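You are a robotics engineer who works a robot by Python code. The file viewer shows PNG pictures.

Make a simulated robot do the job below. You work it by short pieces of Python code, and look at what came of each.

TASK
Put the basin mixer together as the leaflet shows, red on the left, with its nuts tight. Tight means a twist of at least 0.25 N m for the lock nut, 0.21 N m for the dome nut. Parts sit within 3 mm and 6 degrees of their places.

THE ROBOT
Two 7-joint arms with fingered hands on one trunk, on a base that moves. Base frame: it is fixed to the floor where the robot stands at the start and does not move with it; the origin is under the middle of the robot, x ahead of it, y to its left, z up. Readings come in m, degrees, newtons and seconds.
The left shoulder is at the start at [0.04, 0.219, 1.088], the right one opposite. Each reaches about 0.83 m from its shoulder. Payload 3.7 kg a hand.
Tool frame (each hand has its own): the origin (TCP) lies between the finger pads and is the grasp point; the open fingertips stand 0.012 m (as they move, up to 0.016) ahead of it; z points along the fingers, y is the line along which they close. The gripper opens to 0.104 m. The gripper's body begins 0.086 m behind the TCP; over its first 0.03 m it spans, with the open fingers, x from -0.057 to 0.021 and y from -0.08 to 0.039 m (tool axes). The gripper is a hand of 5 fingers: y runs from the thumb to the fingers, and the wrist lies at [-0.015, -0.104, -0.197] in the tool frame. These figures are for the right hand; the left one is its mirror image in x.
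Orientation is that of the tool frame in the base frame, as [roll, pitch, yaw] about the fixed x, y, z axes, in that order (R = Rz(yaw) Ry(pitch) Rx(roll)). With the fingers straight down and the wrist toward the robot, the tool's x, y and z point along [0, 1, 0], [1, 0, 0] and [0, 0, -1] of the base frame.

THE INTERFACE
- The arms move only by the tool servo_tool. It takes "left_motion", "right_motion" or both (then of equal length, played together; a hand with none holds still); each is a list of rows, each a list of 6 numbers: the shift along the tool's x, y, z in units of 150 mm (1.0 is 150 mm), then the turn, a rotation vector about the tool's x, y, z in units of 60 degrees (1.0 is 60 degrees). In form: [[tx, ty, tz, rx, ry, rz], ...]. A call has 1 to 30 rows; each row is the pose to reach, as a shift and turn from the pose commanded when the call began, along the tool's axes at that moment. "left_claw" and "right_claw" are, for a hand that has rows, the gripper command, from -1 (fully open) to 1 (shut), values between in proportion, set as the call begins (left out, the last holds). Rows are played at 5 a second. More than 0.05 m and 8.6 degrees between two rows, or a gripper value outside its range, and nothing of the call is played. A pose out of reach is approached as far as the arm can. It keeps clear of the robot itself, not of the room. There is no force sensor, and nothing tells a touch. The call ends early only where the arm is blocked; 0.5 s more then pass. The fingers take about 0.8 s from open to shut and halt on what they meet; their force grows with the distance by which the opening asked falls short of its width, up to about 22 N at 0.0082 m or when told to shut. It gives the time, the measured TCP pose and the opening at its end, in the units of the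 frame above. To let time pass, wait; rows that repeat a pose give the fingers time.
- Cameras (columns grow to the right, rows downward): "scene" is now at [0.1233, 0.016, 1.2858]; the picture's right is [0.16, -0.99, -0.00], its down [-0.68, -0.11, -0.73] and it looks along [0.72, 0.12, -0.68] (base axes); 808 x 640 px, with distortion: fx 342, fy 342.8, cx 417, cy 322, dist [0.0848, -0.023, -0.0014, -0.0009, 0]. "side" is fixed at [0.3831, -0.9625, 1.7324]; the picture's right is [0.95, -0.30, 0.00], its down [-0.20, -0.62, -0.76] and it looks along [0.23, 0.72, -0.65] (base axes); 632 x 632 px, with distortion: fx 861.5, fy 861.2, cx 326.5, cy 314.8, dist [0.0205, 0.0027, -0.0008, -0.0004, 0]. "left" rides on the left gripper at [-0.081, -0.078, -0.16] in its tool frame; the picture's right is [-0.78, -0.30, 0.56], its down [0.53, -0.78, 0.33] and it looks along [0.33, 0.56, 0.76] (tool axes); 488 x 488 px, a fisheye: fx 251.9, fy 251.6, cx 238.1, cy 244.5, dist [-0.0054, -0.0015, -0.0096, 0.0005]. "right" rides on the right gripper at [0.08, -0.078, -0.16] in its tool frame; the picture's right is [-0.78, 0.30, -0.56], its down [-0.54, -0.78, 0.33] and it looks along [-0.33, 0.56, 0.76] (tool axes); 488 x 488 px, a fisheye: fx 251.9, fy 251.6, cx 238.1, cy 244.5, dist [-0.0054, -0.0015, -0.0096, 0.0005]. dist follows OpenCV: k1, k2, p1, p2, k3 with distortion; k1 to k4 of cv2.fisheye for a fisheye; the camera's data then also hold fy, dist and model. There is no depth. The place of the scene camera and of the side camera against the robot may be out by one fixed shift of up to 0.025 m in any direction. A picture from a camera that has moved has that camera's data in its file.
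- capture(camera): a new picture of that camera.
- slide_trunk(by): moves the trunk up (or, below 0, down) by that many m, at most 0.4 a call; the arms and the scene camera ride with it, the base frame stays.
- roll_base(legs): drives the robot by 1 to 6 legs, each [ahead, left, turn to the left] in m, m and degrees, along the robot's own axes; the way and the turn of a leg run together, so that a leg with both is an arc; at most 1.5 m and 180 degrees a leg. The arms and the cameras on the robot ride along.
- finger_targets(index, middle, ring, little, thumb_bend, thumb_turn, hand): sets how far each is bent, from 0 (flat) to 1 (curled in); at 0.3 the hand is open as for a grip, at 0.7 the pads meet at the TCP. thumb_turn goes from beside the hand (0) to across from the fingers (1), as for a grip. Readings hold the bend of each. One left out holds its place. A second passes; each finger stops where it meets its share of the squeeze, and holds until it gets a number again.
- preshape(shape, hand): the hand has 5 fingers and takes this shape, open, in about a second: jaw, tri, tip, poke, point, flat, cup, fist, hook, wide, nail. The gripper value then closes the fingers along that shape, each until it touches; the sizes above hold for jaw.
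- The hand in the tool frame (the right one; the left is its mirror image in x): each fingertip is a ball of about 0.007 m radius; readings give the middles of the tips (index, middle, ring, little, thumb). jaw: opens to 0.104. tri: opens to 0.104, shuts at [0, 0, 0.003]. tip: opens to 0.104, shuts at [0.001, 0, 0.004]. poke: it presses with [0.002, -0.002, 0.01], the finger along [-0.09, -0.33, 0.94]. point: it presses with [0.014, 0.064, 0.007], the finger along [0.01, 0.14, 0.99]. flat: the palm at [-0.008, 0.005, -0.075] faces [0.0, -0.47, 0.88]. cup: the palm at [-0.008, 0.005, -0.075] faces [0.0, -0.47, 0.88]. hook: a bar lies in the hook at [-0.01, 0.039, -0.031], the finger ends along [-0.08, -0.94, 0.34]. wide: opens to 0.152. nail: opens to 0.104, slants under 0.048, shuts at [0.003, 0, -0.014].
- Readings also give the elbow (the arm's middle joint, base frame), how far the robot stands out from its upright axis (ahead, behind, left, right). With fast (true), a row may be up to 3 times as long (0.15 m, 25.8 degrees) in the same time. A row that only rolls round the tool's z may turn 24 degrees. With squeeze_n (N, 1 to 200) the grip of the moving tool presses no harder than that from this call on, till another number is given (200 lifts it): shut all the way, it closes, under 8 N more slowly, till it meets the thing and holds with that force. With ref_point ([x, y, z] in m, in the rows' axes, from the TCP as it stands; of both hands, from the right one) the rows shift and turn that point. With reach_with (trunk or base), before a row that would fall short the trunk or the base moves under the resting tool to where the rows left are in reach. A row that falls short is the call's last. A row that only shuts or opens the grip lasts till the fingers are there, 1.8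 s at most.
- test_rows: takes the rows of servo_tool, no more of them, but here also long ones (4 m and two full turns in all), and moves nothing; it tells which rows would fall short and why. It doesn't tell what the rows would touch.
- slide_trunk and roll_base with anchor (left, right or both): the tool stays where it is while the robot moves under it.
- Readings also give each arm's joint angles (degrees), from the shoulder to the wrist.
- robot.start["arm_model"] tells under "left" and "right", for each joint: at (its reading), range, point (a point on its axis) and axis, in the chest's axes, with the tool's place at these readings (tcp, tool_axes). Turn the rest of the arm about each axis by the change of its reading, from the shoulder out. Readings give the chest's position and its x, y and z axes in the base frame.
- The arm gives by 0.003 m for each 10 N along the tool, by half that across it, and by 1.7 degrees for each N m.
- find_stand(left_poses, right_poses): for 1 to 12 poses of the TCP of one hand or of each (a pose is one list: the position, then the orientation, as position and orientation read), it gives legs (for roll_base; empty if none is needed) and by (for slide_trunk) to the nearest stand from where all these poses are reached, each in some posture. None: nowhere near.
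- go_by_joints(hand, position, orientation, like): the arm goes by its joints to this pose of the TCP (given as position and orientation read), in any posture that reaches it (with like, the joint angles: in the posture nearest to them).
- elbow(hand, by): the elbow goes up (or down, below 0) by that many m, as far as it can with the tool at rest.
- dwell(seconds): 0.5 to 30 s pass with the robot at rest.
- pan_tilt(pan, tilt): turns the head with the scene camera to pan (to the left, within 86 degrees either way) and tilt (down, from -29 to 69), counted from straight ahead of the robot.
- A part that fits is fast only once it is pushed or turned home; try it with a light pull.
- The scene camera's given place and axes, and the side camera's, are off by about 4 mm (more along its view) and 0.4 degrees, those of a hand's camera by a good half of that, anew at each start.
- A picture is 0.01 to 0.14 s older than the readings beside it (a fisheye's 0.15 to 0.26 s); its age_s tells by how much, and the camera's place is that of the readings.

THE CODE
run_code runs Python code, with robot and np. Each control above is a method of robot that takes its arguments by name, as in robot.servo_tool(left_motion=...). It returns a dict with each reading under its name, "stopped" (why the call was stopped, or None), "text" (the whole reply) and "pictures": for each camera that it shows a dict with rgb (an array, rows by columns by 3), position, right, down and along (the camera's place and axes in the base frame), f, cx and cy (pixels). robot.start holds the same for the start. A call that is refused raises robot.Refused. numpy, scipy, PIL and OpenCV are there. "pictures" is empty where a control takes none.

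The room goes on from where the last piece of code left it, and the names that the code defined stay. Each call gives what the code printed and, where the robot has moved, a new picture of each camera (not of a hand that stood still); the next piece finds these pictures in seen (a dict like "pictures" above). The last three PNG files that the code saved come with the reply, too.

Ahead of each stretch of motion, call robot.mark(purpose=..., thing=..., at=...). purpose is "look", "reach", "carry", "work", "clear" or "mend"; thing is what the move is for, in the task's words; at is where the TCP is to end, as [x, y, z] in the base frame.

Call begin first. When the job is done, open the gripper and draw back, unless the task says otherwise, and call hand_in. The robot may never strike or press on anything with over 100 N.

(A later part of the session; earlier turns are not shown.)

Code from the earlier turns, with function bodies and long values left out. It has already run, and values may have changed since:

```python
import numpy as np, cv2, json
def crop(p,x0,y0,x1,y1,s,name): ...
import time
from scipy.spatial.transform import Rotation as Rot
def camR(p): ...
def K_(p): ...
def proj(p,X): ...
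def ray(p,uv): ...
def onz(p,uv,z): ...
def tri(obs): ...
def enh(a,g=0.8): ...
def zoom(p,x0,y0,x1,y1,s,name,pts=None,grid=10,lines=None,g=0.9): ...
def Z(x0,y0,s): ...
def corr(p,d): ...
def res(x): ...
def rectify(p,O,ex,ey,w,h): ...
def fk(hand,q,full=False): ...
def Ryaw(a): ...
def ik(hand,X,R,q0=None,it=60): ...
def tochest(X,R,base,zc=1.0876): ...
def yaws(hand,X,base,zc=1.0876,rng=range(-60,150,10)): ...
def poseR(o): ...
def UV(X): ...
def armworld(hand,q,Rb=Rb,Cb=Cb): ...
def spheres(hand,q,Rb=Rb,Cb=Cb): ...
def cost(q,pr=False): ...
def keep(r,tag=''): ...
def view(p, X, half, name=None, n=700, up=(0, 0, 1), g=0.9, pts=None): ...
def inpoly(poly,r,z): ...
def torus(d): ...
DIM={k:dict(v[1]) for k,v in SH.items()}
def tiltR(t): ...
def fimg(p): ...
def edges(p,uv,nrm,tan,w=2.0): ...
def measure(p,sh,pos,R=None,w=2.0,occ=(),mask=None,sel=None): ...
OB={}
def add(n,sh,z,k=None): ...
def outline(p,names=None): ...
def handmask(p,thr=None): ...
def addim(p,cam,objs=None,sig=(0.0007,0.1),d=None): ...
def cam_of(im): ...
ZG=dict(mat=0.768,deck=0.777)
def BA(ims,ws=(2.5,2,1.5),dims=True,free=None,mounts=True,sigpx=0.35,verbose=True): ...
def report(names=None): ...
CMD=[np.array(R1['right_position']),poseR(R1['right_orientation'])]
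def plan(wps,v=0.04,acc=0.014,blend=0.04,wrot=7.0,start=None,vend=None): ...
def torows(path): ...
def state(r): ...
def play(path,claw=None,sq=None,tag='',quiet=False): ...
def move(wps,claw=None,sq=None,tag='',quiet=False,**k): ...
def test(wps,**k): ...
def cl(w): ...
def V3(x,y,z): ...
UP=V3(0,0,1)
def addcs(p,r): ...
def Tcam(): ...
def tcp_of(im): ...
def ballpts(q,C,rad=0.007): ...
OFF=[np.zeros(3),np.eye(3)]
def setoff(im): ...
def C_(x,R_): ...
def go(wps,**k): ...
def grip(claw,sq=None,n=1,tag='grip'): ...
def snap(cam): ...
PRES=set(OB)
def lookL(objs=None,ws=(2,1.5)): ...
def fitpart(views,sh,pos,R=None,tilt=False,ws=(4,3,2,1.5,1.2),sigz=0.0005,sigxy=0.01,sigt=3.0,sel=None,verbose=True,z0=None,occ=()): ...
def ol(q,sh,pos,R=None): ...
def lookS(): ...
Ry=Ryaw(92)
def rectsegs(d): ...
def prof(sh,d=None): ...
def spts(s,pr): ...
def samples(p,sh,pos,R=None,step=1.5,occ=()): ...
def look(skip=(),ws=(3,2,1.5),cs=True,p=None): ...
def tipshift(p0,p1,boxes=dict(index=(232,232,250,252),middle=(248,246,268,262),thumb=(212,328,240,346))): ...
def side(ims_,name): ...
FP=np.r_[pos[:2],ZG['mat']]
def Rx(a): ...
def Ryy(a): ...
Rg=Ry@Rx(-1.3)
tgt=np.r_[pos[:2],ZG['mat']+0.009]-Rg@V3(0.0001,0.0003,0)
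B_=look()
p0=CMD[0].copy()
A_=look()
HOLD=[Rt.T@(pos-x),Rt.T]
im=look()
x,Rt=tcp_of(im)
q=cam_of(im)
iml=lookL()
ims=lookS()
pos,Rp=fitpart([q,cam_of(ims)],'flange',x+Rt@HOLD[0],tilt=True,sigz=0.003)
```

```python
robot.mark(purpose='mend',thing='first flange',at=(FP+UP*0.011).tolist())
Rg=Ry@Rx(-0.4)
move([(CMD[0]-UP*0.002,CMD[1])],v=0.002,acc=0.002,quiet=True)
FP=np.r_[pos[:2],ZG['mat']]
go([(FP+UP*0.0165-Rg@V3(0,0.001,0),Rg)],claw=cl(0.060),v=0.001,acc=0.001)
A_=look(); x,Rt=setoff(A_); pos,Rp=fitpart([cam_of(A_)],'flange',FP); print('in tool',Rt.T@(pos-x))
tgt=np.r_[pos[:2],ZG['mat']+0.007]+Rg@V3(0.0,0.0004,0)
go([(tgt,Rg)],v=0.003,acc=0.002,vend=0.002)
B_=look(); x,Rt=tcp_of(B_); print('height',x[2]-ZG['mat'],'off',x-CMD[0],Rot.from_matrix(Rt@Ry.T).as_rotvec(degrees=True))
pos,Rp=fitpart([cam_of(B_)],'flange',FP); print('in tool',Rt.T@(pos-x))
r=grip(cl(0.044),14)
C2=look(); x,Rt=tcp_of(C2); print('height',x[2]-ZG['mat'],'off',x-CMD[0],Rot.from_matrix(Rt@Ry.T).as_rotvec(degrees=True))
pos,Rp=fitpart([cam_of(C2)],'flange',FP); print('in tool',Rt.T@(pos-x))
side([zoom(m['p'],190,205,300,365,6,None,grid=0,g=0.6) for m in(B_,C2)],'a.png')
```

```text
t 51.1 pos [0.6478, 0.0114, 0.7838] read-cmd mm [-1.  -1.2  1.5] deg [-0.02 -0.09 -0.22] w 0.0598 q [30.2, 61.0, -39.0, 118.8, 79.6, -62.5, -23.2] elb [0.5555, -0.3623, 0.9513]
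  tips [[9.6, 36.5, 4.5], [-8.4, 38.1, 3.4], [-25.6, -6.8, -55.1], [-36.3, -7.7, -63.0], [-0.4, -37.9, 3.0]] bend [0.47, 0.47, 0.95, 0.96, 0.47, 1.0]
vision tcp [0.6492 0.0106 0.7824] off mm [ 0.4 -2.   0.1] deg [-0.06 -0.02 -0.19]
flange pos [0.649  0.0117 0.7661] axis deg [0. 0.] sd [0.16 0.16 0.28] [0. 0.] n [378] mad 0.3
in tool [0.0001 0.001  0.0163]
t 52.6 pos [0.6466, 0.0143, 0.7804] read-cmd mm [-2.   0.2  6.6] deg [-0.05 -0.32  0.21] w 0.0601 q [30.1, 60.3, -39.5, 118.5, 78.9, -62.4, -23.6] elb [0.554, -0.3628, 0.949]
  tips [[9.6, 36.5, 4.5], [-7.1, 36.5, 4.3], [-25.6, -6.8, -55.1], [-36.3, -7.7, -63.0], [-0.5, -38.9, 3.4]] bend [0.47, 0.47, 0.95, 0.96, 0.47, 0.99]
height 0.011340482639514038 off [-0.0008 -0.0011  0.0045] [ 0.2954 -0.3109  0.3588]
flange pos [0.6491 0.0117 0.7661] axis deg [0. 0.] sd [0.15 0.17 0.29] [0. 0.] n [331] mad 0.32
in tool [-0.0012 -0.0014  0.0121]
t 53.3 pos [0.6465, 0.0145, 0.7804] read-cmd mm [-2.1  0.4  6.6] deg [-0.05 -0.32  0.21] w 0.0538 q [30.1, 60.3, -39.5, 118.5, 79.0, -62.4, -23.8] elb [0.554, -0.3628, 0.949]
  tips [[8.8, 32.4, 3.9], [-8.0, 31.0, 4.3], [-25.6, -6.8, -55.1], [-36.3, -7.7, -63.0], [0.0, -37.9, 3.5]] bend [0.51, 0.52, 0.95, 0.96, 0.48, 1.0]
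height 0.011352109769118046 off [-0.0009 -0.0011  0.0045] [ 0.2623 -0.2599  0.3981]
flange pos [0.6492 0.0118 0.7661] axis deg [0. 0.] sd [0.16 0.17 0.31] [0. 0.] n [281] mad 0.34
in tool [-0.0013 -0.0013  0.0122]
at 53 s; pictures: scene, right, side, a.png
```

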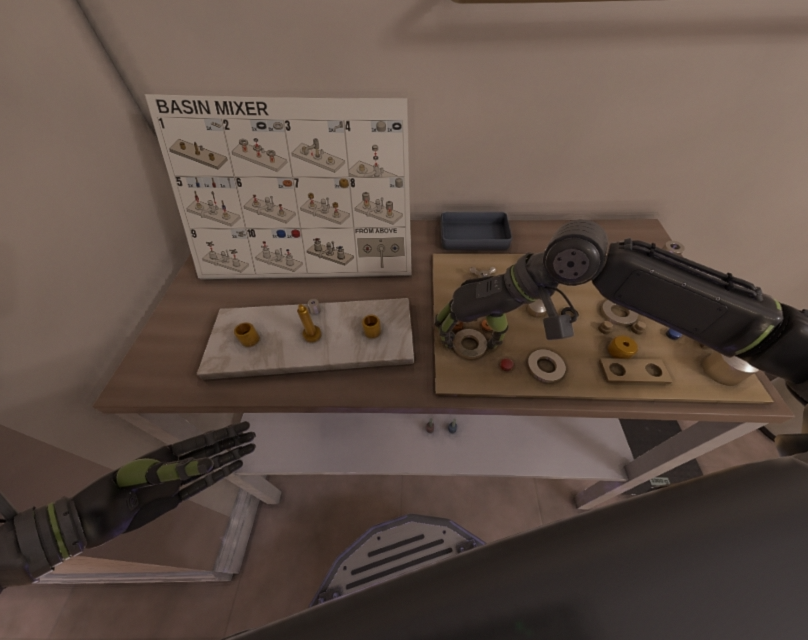

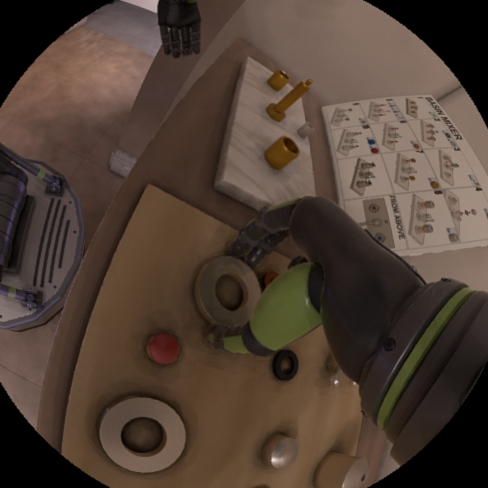

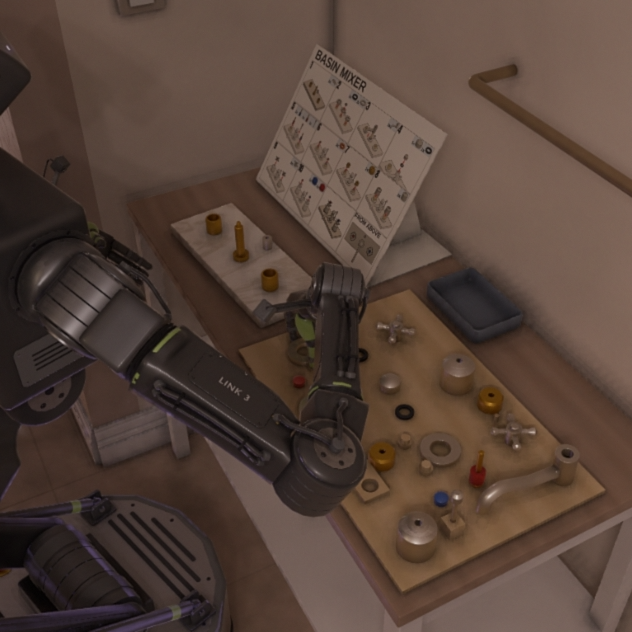

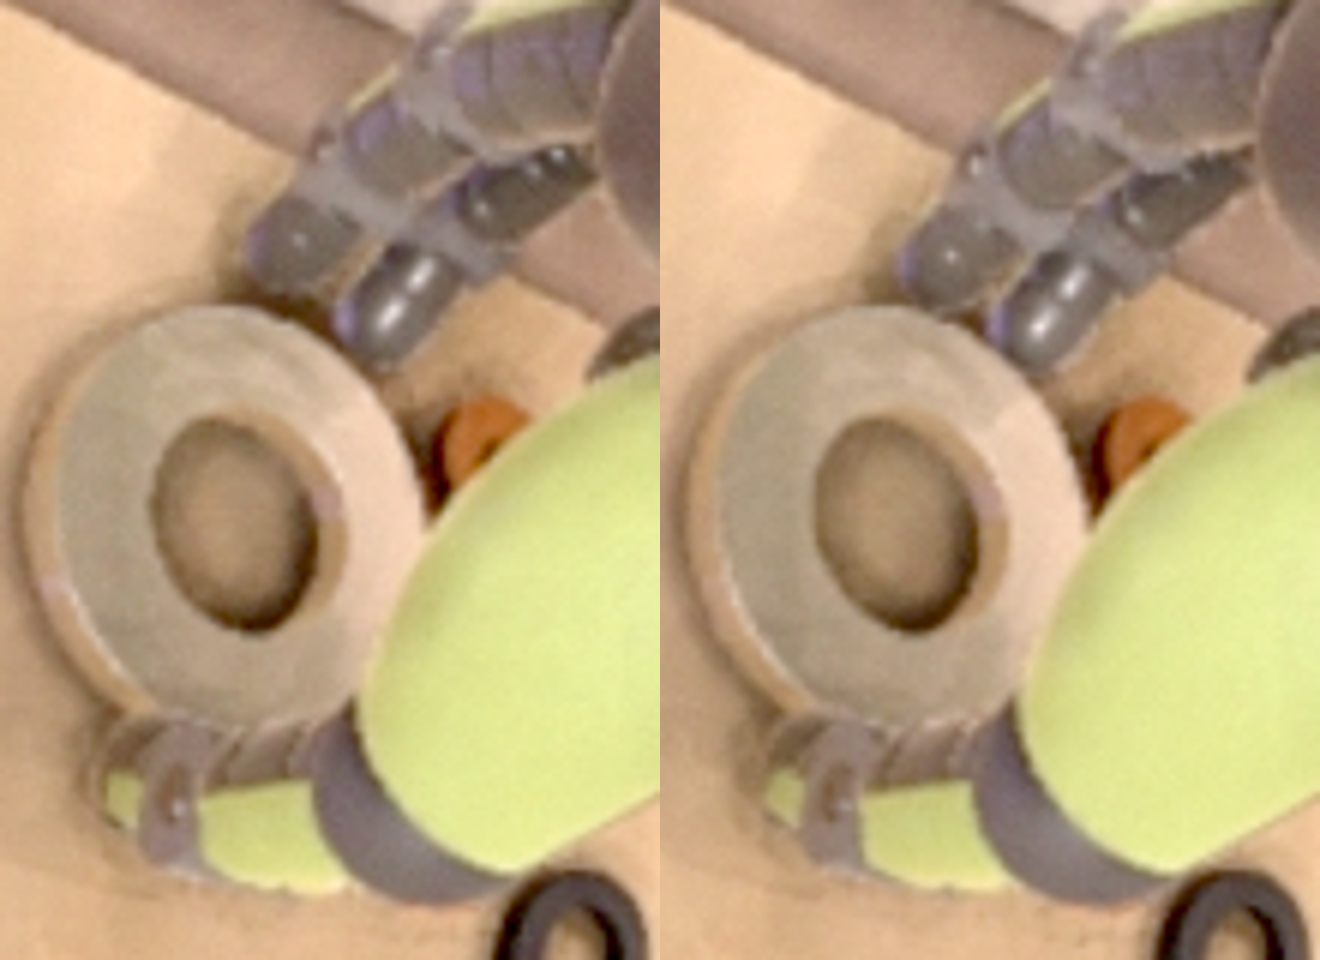

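```python
def hinfo(tag=''):
    m=look(); x,Rt=tcp_of(m); print(tag,'height %.2f'%((x[2]-ZG['mat'])*1e3),'off',((x-CMD[0])*1e3).round(1),Rot.from_matrix(Rt@Ry.T).as_rotvec(degrees=True).round(2)); return m,x,Rt
for d in (0.0028,0.0007,0.0006,0.0005):
    p0=CMD[0]+UP*d; r=play([(p0,CMD[1])]*3)
    m,x,Rt=hinfo()
    if r['right_grip_width']<0.0515: break
pos,Rp=fitpart([cam_of(m)],'flange',FP,tilt=True); print('in tool',Rt.T@(pos-x)); HOLD=[Rt.T@(pos-x),Rt.T]
side([zoom(k['p'],190,205,300,365,6,None,grid=0,g=0.6) for k in(C2,m)],'a.png')
```

```text
t 54.4 pos [0.6463, 0.0141, 0.7807] read-cmd mm [-2.3  0.   4.1] deg [-0.15 -0.22  0.21] w 0.0492 q [30.2, 60.4, -39.5, 118.6, 79.1, -62.6, -23.6] elb [0.5539, -0.3602, 0.9475]
  tips [[8.2, 29.8, 4.3], [-9.3, 29.3, 3.5], [-23.4, -7.3, -63.6], [-35.7, -7.5, -68.2], [0.6, -35.6, 2.5]] bend [0.52, 0.53, 1.0, 1.0, 0.49, 1.0]
 height 11.76 off [-1.1 -1.2  2.1] [ 0.16 -0.14  0.41]
flange pos [0.6486 0.012  0.7665] axis deg [0.5 0.1] sd [0.23 0.24 0.44] [0.5 0.5] n [252] mad 0.3
in tool [-0.001  -0.0009  0.0121]
at 54 s; pictures: scene, right, side, a.png
```

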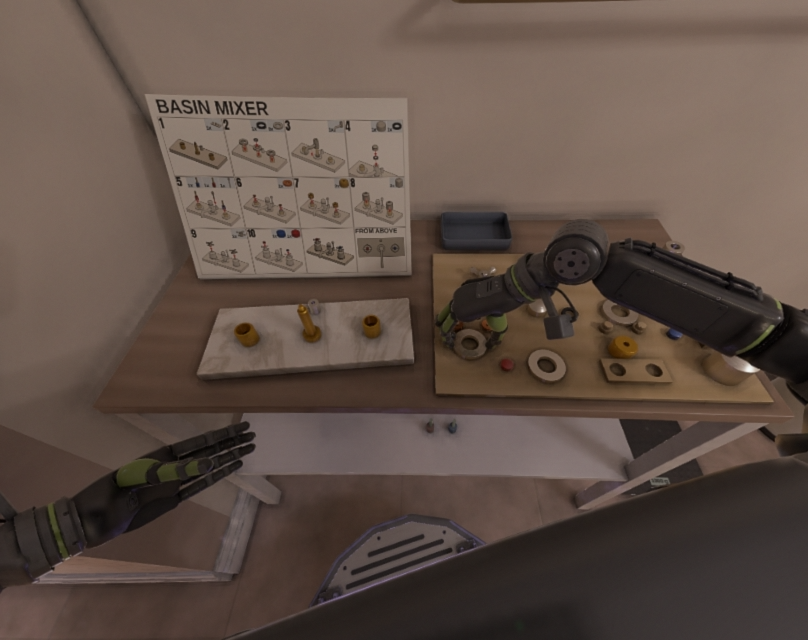

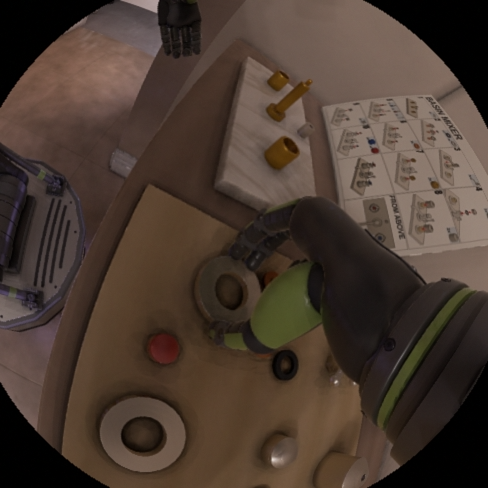

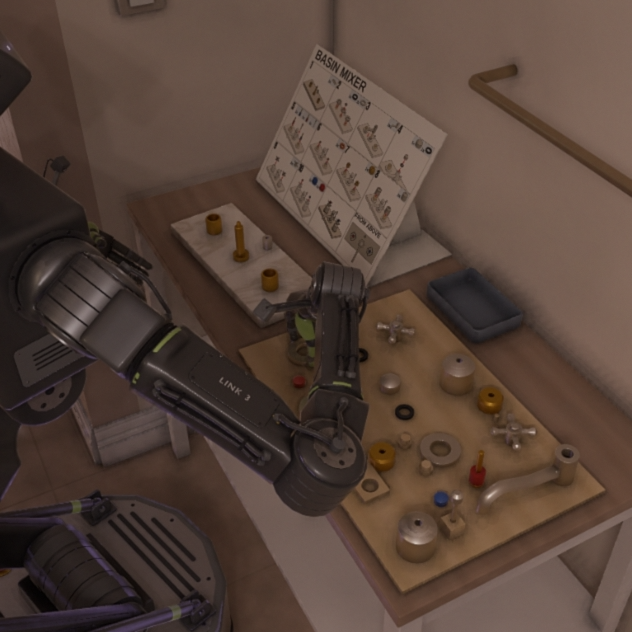

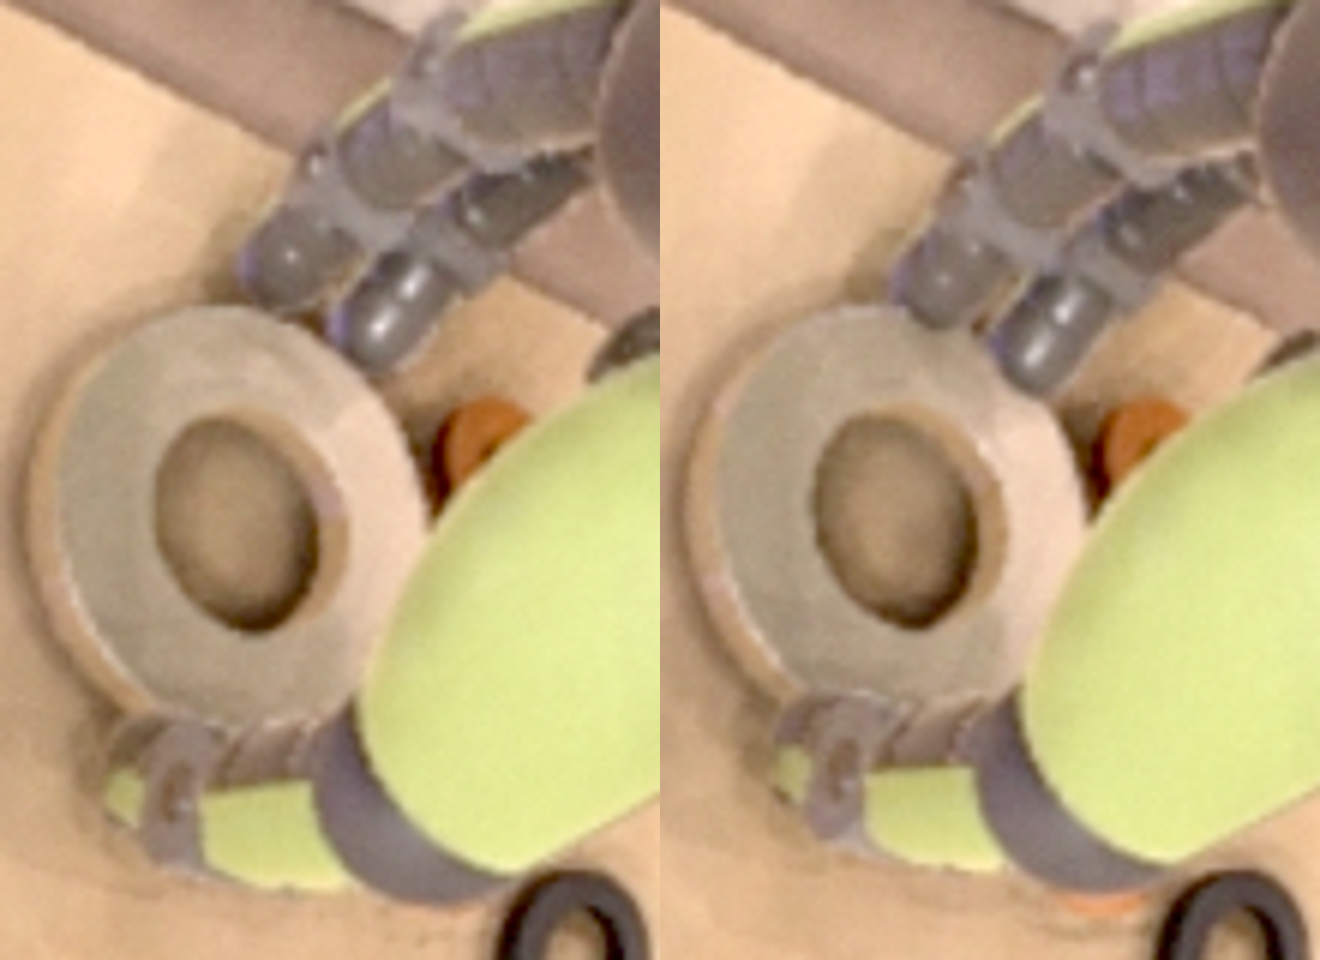

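```python
robot.mark(purpose='carry',thing='first flange',at=(OB['vL']['pos']+UP*0.013).tolist())
r=move([(CMD[0]+UP*0.008,CMD[1])],v=0.002,acc=0.001,vend=0.002)
im,x,Rt=hinfo(); q=cam_of(im); iml=lookL(); ims=lookS()
pos,Rp=fitpart([q,cam_of(ims)],'flange',x+Rt@HOLD[0],tilt=True,sigz=0.003); print('in tool',Rt.T@(pos-x))
side([zoom(q,190,205,300,365,5,None,lines=[ol(q,'flange',pos,Rp)],grid=0,g=0.6),view(cam_of(iml),pos,0.05,None,600,g=0.6)],'a.png')
```

```text
t 56.1 pos [0.6474, 0.0141, 0.7866] read-cmd mm [-1.2  0.   2. ] deg [-0.16 -0.12  0.11] w 0.0424 q [30.8, 60.6, -39.1, 118.9, 79.7, -63.2, -23.2] elb [0.556, -0.361, 0.9537]
  tips [[9.5, 27.2, 4.1], [-8.8, 27.3, 4.1], [-25.0, -4.3, -62.7], [-35.5, -5.7, -68.2], [0.1, -31.5, 3.6]] bend [0.54, 0.55, 1.0, 1.0, 0.53, 1.0]
 height 18.11 off [-0.3 -1.3  0.4] [ 0.19 -0.04  0.36]
flange pos [0.6491 0.0086 0.7702] axis deg [ 0.5 -5.3] sd [0.19 0.16 0.35] [0.5 0.4] n [250, 133] mad 0.26
in tool [-0.0007 -0.0043  0.0148]
at 56 s; pictures: scene, right, side, a.png
```

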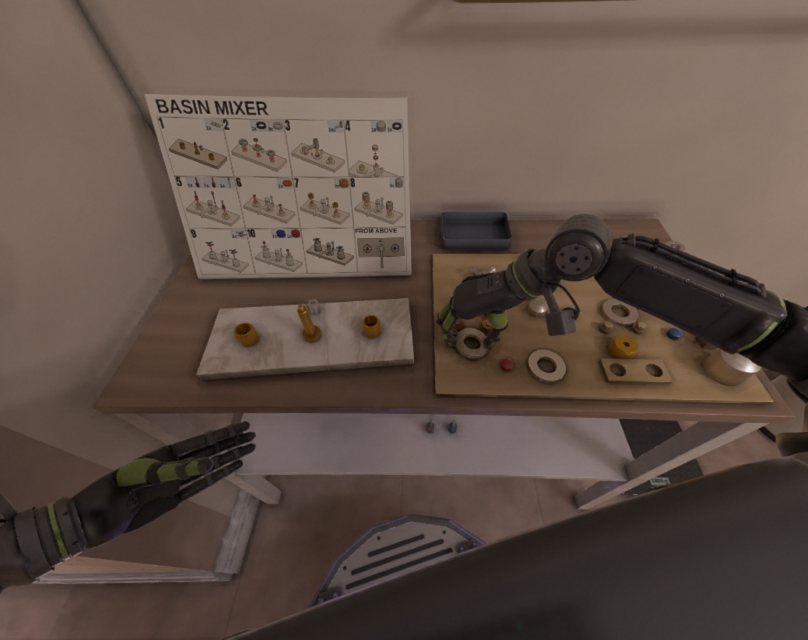

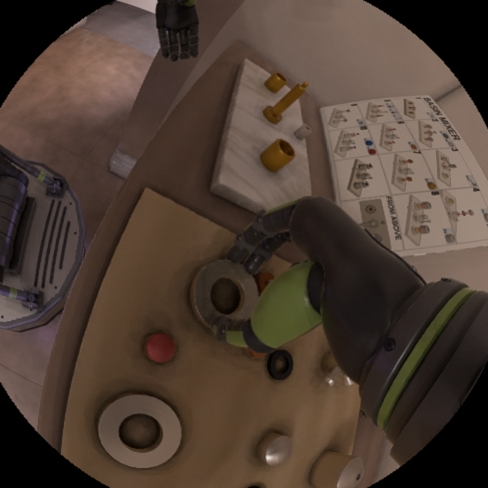

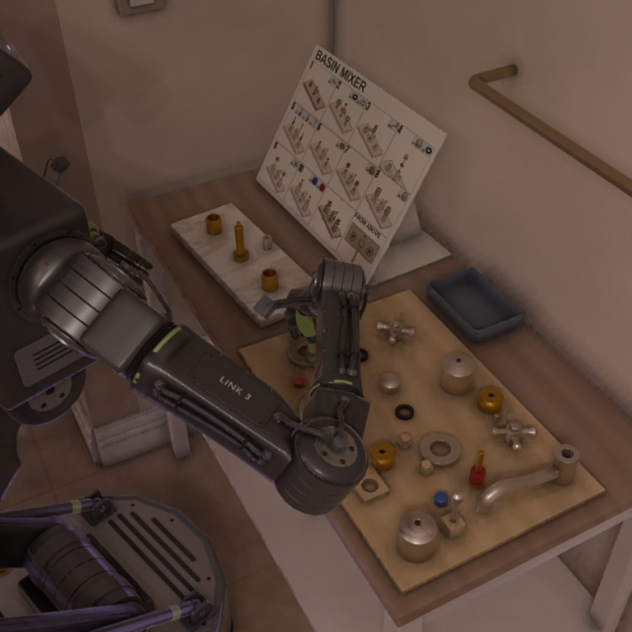

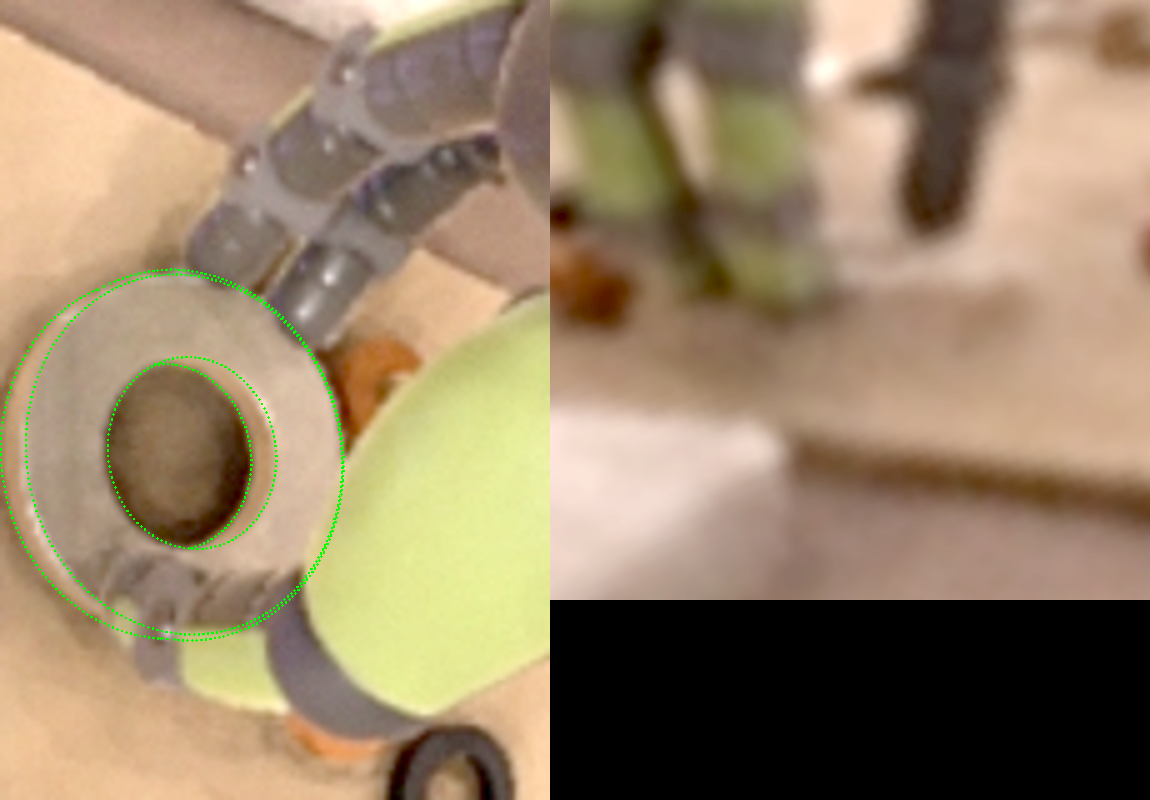

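```python
robot.mark(purpose='mend',thing='first flange',at=(FP+UP*0.011).tolist())
Rg=Ry@Rx(-0.6); OFF[0]=x-CMD[0]; OFF[1]=Rt@CMD[1].T
move([(CMD[0]-UP*0.002,CMD[1])],v=0.002,acc=0.002,quiet=True)
FP=np.r_[pos[:2],ZG['mat']]
go([(FP+UP*0.0165,Rg)],claw=cl(0.0605),v=0.002,acc=0.002)
A_=look(); x,Rt=setoff(A_); pos,Rp=fitpart([cam_of(A_)],'flange',FP); print('in tool',Rt.T@(pos-x))
tgt=np.r_[pos[:2],ZG['mat']+0.0098]
go([(tgt,Rg)],v=0.003,acc=0.002,vend=0.002)
B_,x,Rt=hinfo()
pos,Rp=fitpart([cam_of(B_)],'flange',FP); print('in tool',Rt.T@(pos-x))
r=grip(cl(0.046),4,n=2); time.sleep(1)
C2,x,Rt=hinfo()
pos,Rp=fitpart([cam_of(C2)],'flange',FP); print('in tool',Rt.T@(pos-x))
side([zoom(m['p'],190,205,300,365,6,None,grid=0,g=0.6) for m in(B_,C2)],'a.png')
```

```text
t 58.0 pos [0.6471, 0.0116, 0.7847] read-cmd mm [-2.3  1.7  1.7] deg [-0.07 -0.17  0.08] w 0.0605 q [29.7, 61.6, -38.6, 119.1, 80.2, -61.9, -23.6] elb [0.5515, -0.3658, 0.9554]
  tips [[8.0, 37.5, 4.2], [-8.9, 36.8, 3.9], [-24.7, -6.9, -55.4], [-35.6, -7.8, -61.9], [-0.3, -39.4, 3.1]] bend [0.46, 0.47, 0.95, 0.96, 0.47, 0.99]
vision tcp [0.6485 0.0092 0.7828] off mm [-1.  -0.7 -0.2] deg [-0.16 -0.12  0.08]
flange pos [0.6488 0.0086 0.766 ] axis deg [0. 0.] sd [0.15 0.14 0.26] [0. 0.] n [395] mad 0.32
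in tool [-0.0003 -0.0008  0.0168]
t 59.0 pos [0.6479, 0.0091, 0.7813] read-cmd mm [-1.9 -0.2  4.4] deg [ 0.04 -0.21 -0.02] w 0.0596 q [29.2, 61.6, -38.7, 118.6, 80.1, -61.3, -24.3] elb [0.5487, -0.3672, 0.9524]
  tips [[8.0, 37.5, 4.2], [-8.9, 36.8, 3.9], [-24.7, -6.9, -55.4], [-35.6, -7.8, -61.9], [-0.3, -39.4, 3.1]] bend [0.46, 0.47, 0.95, 0.96, 0.47, 0.99]
 height 13.14 off [-0.1 -1.2  3.1] [ 0.72 -0.06 -0.09]
flange pos [0.6488 0.0087 0.7661] axis deg [0. 0.] sd [0.14 0.15 0.26] [0. 0.] n [372] mad 0.31
in tool [0.0009 0.0005 0.014 ]
t 60.1 pos [0.648, 0.0088, 0.7816] read-cmd mm [-1.8 -0.5  4.7] deg [-0.26 -0.32 -0.12] w 0.0515 q [29.3, 61.5, -38.8, 118.6, 80.0, -61.5, -24.2] elb [0.5525, -0.3658, 0.9528]
  tips [[8.3, 31.9, 4.2], [-8.6, 30.7, 3.6], [-25.2, -6.4, -59.2], [-35.9, -7.2, -64.4], [0.1, -34.7, 2.8]] bend [0.5, 0.51, 0.98, 0.98, 0.49, 1.0]
 height 12.13 off [-0.4 -1.4  2.1] [ 0.6  -0.02 -0.1 ]
flange pos [0.6487 0.0085 0.7662] axis deg [0. 0.] sd [0.18 0.17 0.32] [0. 0.] n [280] mad 0.3
in tool [0.0006 0.0005 0.0128]
at 60 s; pictures: scene, right, side, a.png
```

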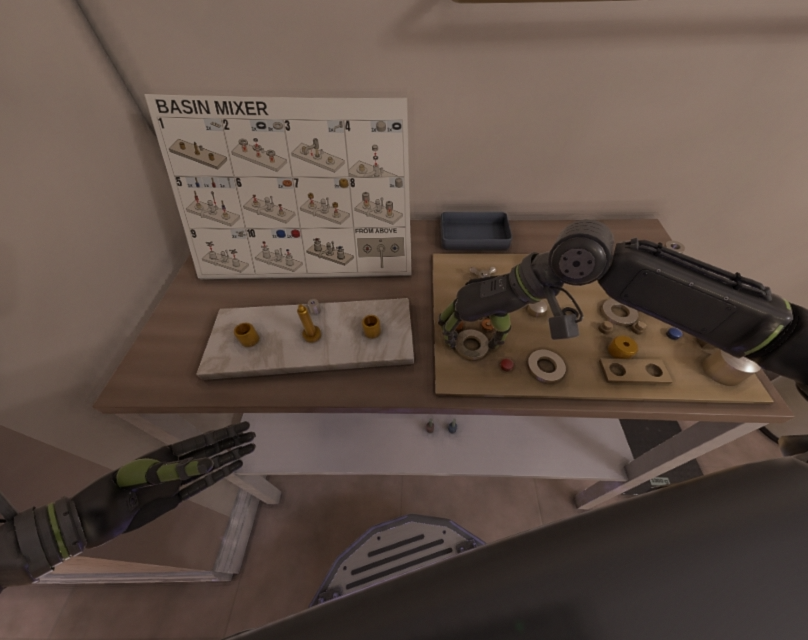

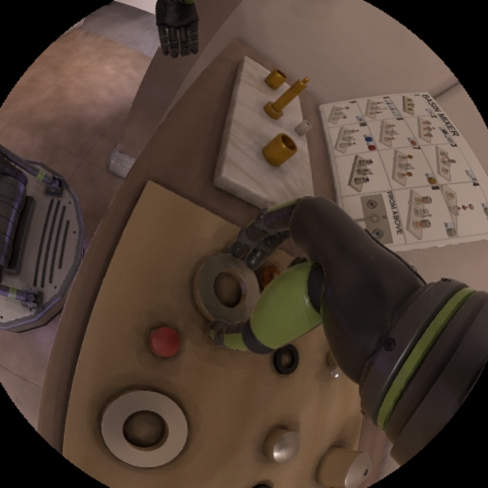

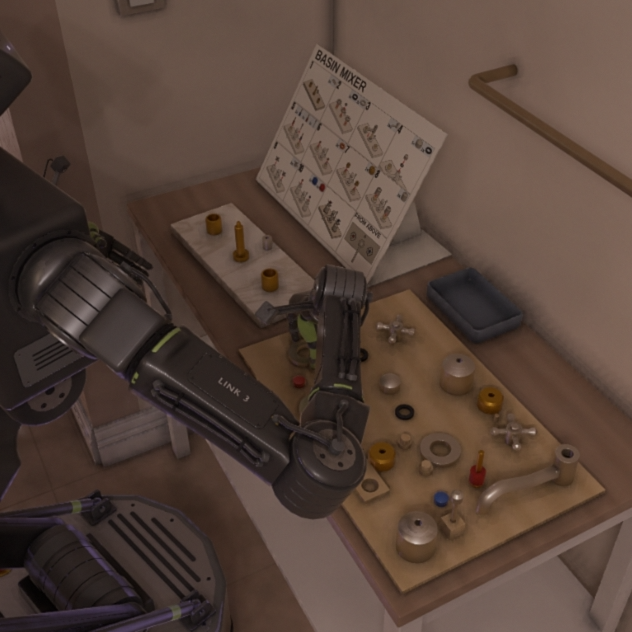

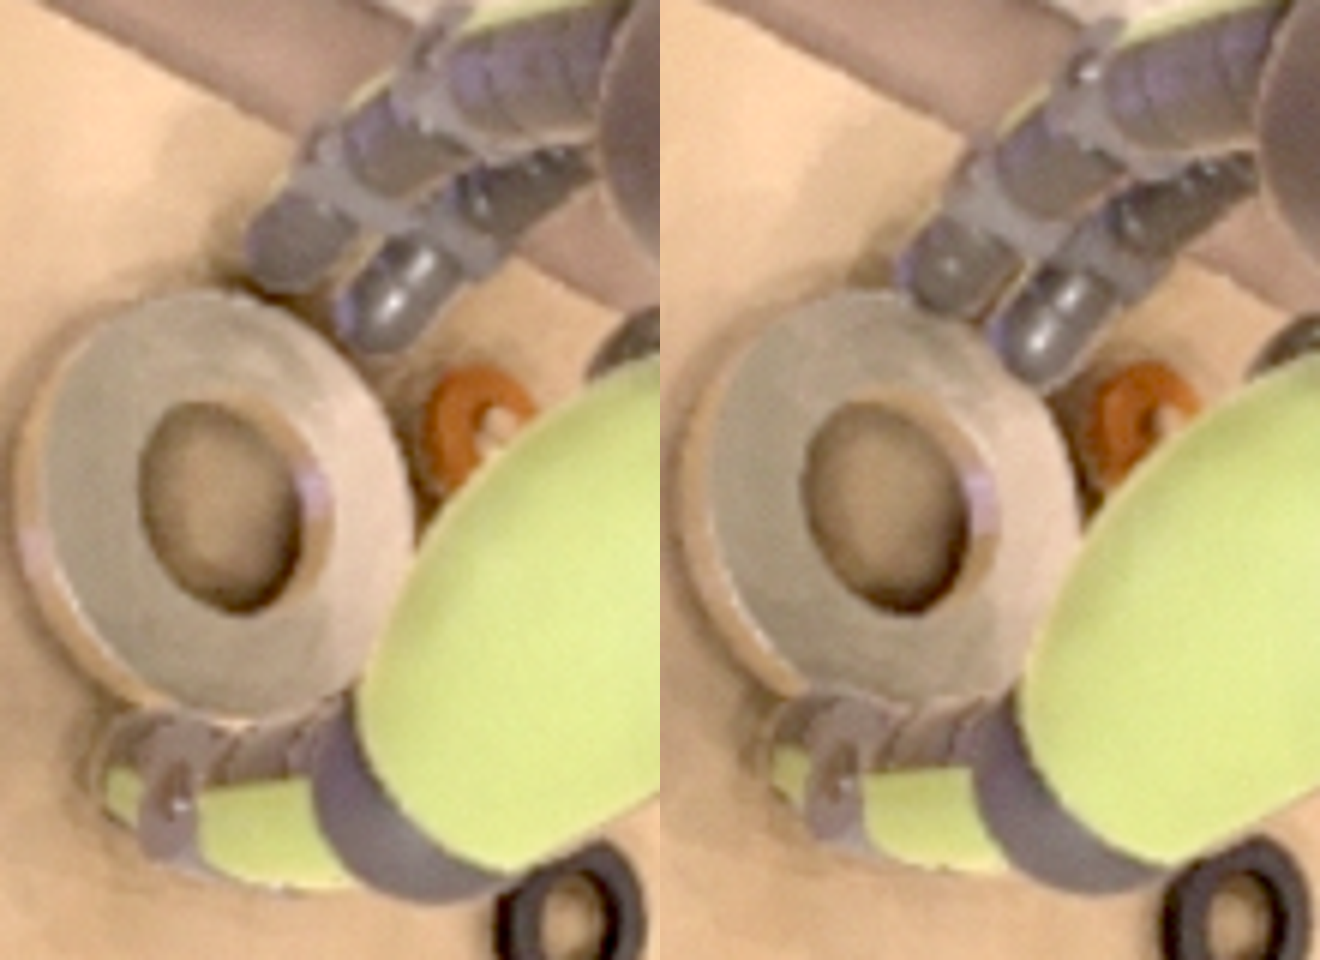

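```python
HOLD=[Rt.T@(pos-x),Rt.T]
r=move([(CMD[0]+UP*0.008,CMD[1])],v=0.002,acc=0.001,vend=0.002)
im,x,Rt=hinfo(); q=cam_of(im); iml=lookL(); ims=lookS()
pos,Rp=fitpart([q,cam_of(ims)],'flange',x+Rt@HOLD[0]-UP*0.002,tilt=True,sigz=0.003); print('in tool',Rt.T@(pos-x))
side([zoom(q,190,205,300,365,5,None,lines=[ol(q,'flange',pos,Rp)],grid=0,g=0.6),view(cam_of(iml),pos,0.05,None,600,g=0.6)],'a.png')
```

```text
t 61.7 pos [0.6477, 0.0088, 0.7856] read-cmd mm [-2.1 -0.5  0.7] deg [-0.06 -0.21 -0.12] w 0.051 q [29.7, 61.9, -38.3, 119.2, 80.6, -61.9, -23.7] elb [0.5517, -0.3662, 0.9552]
  tips [[8.3, 31.9, 4.2], [-8.6, 30.7, 3.6], [-25.2, -4.8, -61.8], [-36.2, -6.6, -67.4], [0.1, -34.7, 2.8]] bend [0.5, 0.51, 0.99, 1.0, 0.49, 1.0]
 height 17.28 off [-0.7 -1.8 -0.7] [ 0.72 -0.04 -0.1 ]
flange pos [0.6481 0.0074 0.7719] axis deg [1.5 0.2] sd [0.22 0.19 0.39] [0.5 0.5] n [181, 116] mad 0.29
in tool [ 0.001  -0.0002  0.0123]
at 62 s; pictures: scene, right, side, a.png
```

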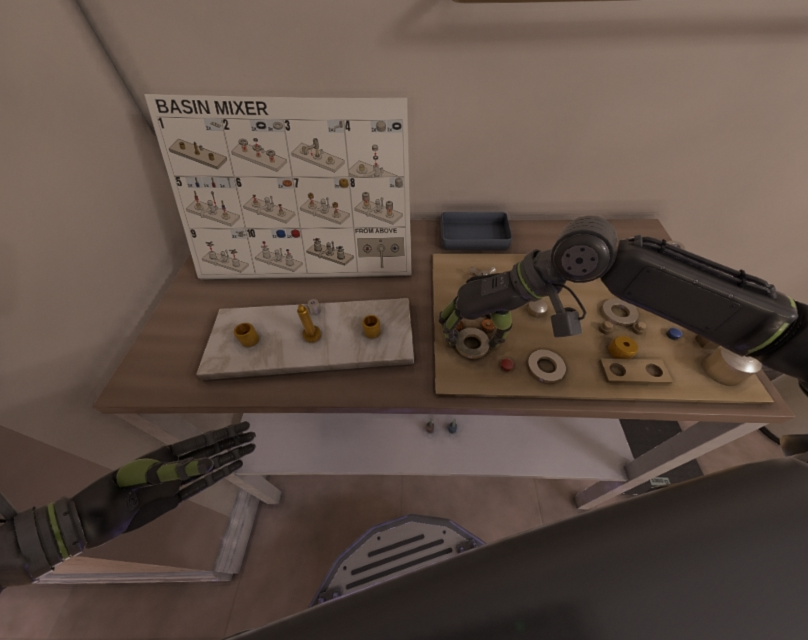

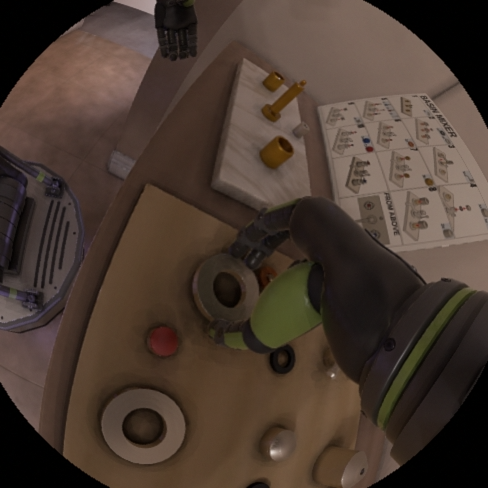

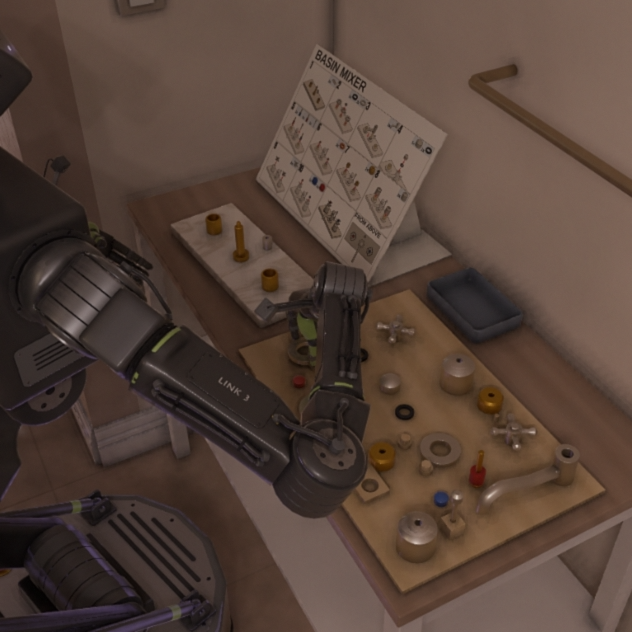

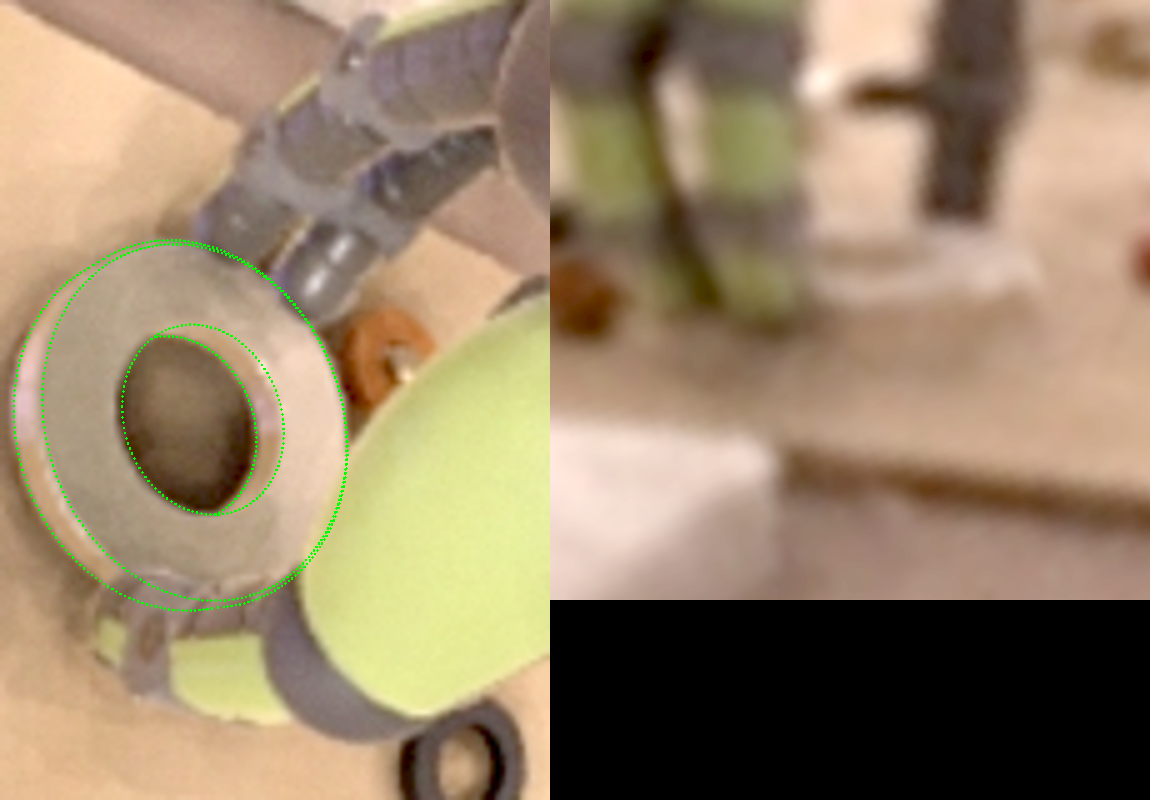

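```python
OFF[0]=x-CMD[0]; OFF[1]=Rt@CMD[1].T; HOLD=[Rt.T@(pos-x),Rt.T]
def top(n): return OB[n]['pos']+UP*DIM[OB[n]['sh']]['h']*1e-3
def tcp_for(p,R_): return np.asarray(p)-R_@HOLD[0]
Rd=Ryaw(70)@Rx(-0.6); h=tcp_for(top('vL')+UP*0.006,Rd)
robot.mark(purpose='carry',thing='first flange',at=tcp_for(OB['vL']['pos'],Rd).tolist())
wps=[(np.r_[x[:2]+[-0.005,0.01],0.885],Ryaw(88)@Rx(-0.6)),(np.r_[h[:2],0.885],Rd),(h,Rd)]
test([C_(*w) for w in wps])
r=go(wps,v=0.028,acc=0.005,blend=0.04,vend=0.005)
def both(sh,target,tilt=True,sigz=0.002,cams=('r','l'),guess=None,R0=None,half=0.05,skip=(),ws=(4,3,2,1.5,1.2),sel=None,sigt=3.0,ctr=None):
    im=look(skip=skip); x,Rt=setoff(im); V=dict(r=cam_of(im),l=cam_of(lookL()))
    if 's' in cams: V['s']=cam_of(lookS())
    g=x+Rt@HOLD[0] if guess is None else guess
    occ=[(OB[n]['sh'],OB[n]['pos']) for n in PRES if OB[n]['pos'][1]>0.1]
    pos,Rp=fitpart([V[c] for c in cams],sh,g,R=Rt@HOLD[1] if R0 is None else R0,tilt=tilt,sigz=sigz,ws=ws,sel=sel,sigt=sigt,occ=occ)
    print('in tool',((Rt.T@(pos-x))*1e3).round(1),'part-target mm',((pos-target)*1e3).round(2))
    c=pos if ctr is None else ctr; u,v=proj(V['r'],c); k=half/0.05
    pts=spts(samples(V['l'],sh,pos,Rp,step=1.0),prof(sh))[0]@Rp.T+pos
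    side([zoom(V['r'],u-62*k,v-70*k,u+62*k,v+70*k,5.5/k,None,lines=[ol(V['r'],sh,pos,Rp)],grid=0,g=0.7),view(V['l'],c,half,None,770,g=0.7,pts=pts)],'a.png')
    return pos,Rp,x,Rt,V
pos,Rp,x,Rt,V=both('flange',top('vL'))
```

```text
16 rows: every row is in reach
right fingertips at the last pose, as now bent (base frame): [[0.578, 0.411, 0.827], [0.594, 0.404, 0.827], [0.597, 0.363, 0.893], [0.607, 0.359, 0.897], [0.563, 0.345, 0.827]]
t 67.4 pos [0.5758, 0.3767, 0.8314] read-cmd mm [-1.  -1.8  3.3] deg [0.03 0.01 0.09] w 0.0465 q [66.2, -0.4, -70.6, 82.2, 43.1, -72.1, 32.8] elb [0.5926, -0.0132, 0.965]
  tips [[8.7, 29.6, 3.8], [-9.1, 29.8, 3.9], [-25.2, -6.7, -54.4], [-36.5, -8.1, -62.0], [-0.3, -31.1, 3.3]] bend [0.52, 0.52, 0.95, 0.96, 0.52, 1.0]
vision tcp [0.5757 0.3781 0.8277] off mm [-1.1 -0.4 -0.4] deg [-0.02  0.08  0.14]
flange pos [0.572  0.3773 0.8152] axis deg [ 1.3 -7. ] sd [0.3  0.22 0.3 ] [0.9 0.4] n [94, 67] mad 0.53
in tool [ 3.2 -2.1 12.5] part-target mm [-3.16  0.32  6.09]
at 67 s; pictures: scene, right, side, a.png
```

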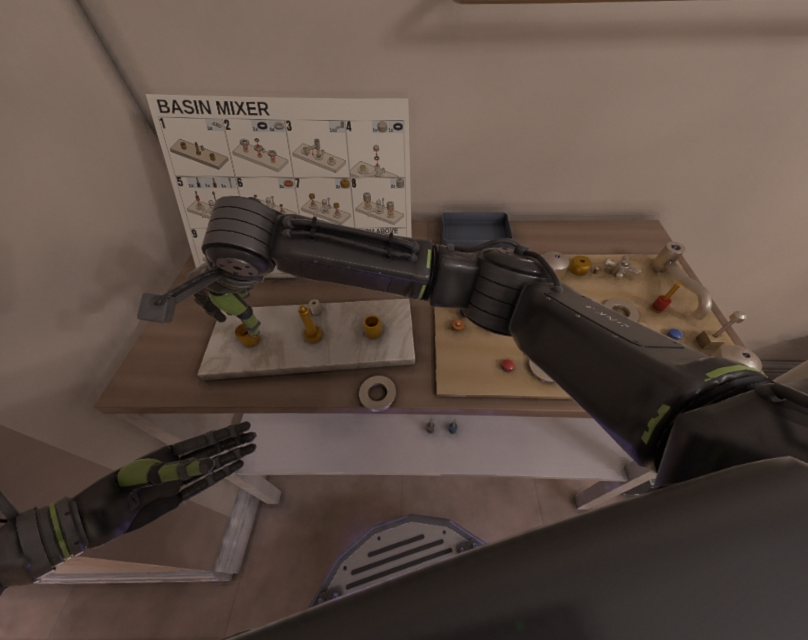

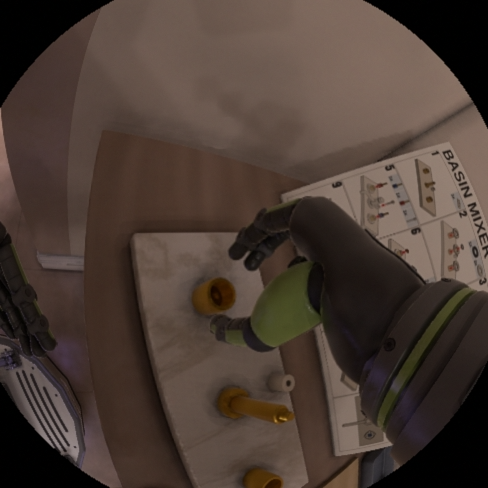

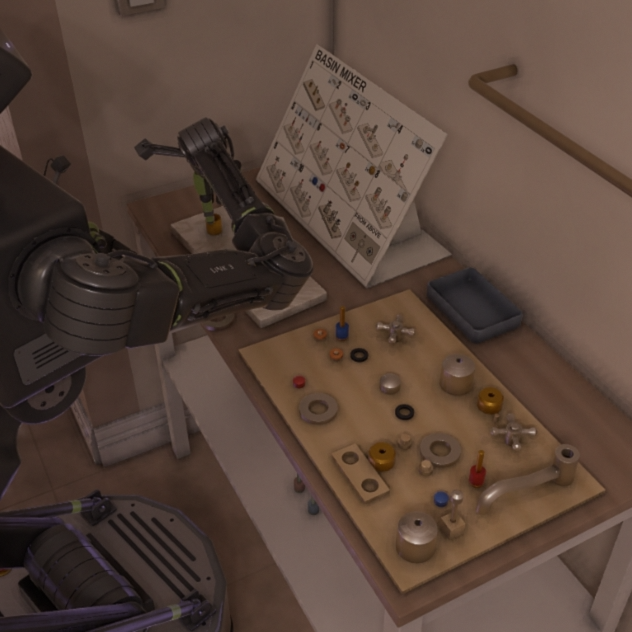

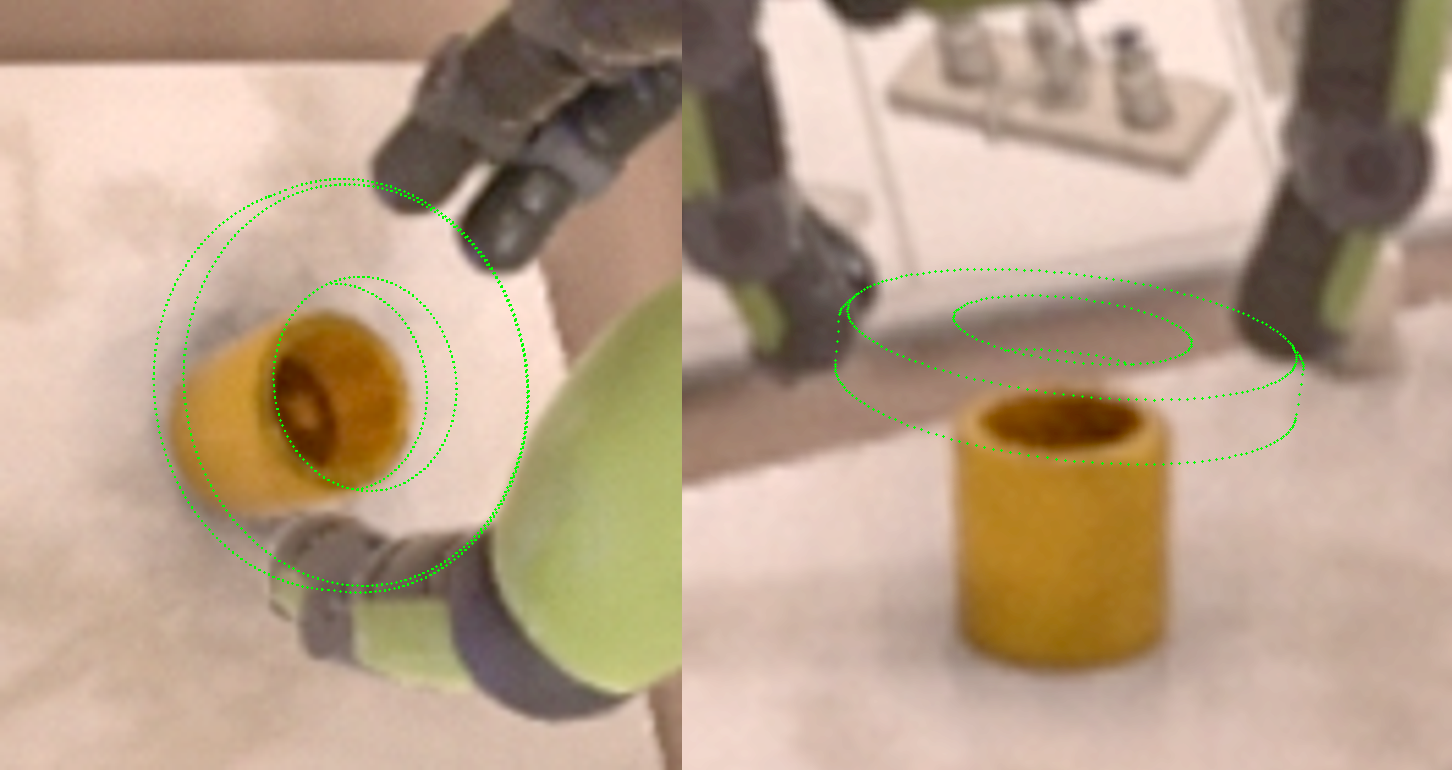

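```python
ims=lookS(); qs_=cam_of(ims); ZT=ZG['mat']-0.0045
g=onz(qs_,(377,392),ZT+0.0076); g[2]=ZT
FP,_=fitpart([qs_,V['l']],'flange',g,sigz=0.003); print(UV(FP))
robot.mark(purpose='mend',thing='first flange',at=(FP+UP*0.012).tolist())
r=go([(x+UP*0.04,Ryaw(73))],claw=cl(0.053),v=0.02,acc=0.01)
im=look(); x,Rt=setoff(im); ql=cam_of(lookL()); tips=np.array(r['right_fingertips'])@Rt.T+x
a=view(ql,x+UP*0.012,0.055,None,1100,g=0.6,pts=tips)
a.save('a.png')
view(qs_,FP,0.09,'b.png',700,pts=spts(samples(qs_,'flange',FP),prof('flange'))[0]+FP)
```

```text
flange pos [0.5301 0.1454 0.7594] axis deg [-0.  0.] sd [0.14 0.14 0.14] [0. 0.] n [191, 169] mad 0.21
[0.5481 0.0415 0.7594]
t 68.6 pos [0.5757, 0.3776, 0.8714] read-cmd mm [-1.1 -0.9  3.3] deg [-0.02  0.08 -0.16] w 0.0529 q [70.1, -1.0, -67.7, 82.1, 47.9, -75.4, 29.2] elb [0.6023, -0.0068, 0.9858]
  tips [[9.1, 32.4, 4.5], [-9.2, 34.0, 3.7], [-25.2, -6.7, -54.4], [-36.5, -8.1, -62.0], [-0.3, -34.2, 2.7]] bend [0.5, 0.5, 0.95, 0.96, 0.5, 1.0]
vision tcp [0.5775 0.3779 0.8691] off mm [ 0.7 -0.7  1. ] deg [ 0.13  0.16 -0.21]
at 69 s; pictures: scene, right, side, a.png, b.png
```

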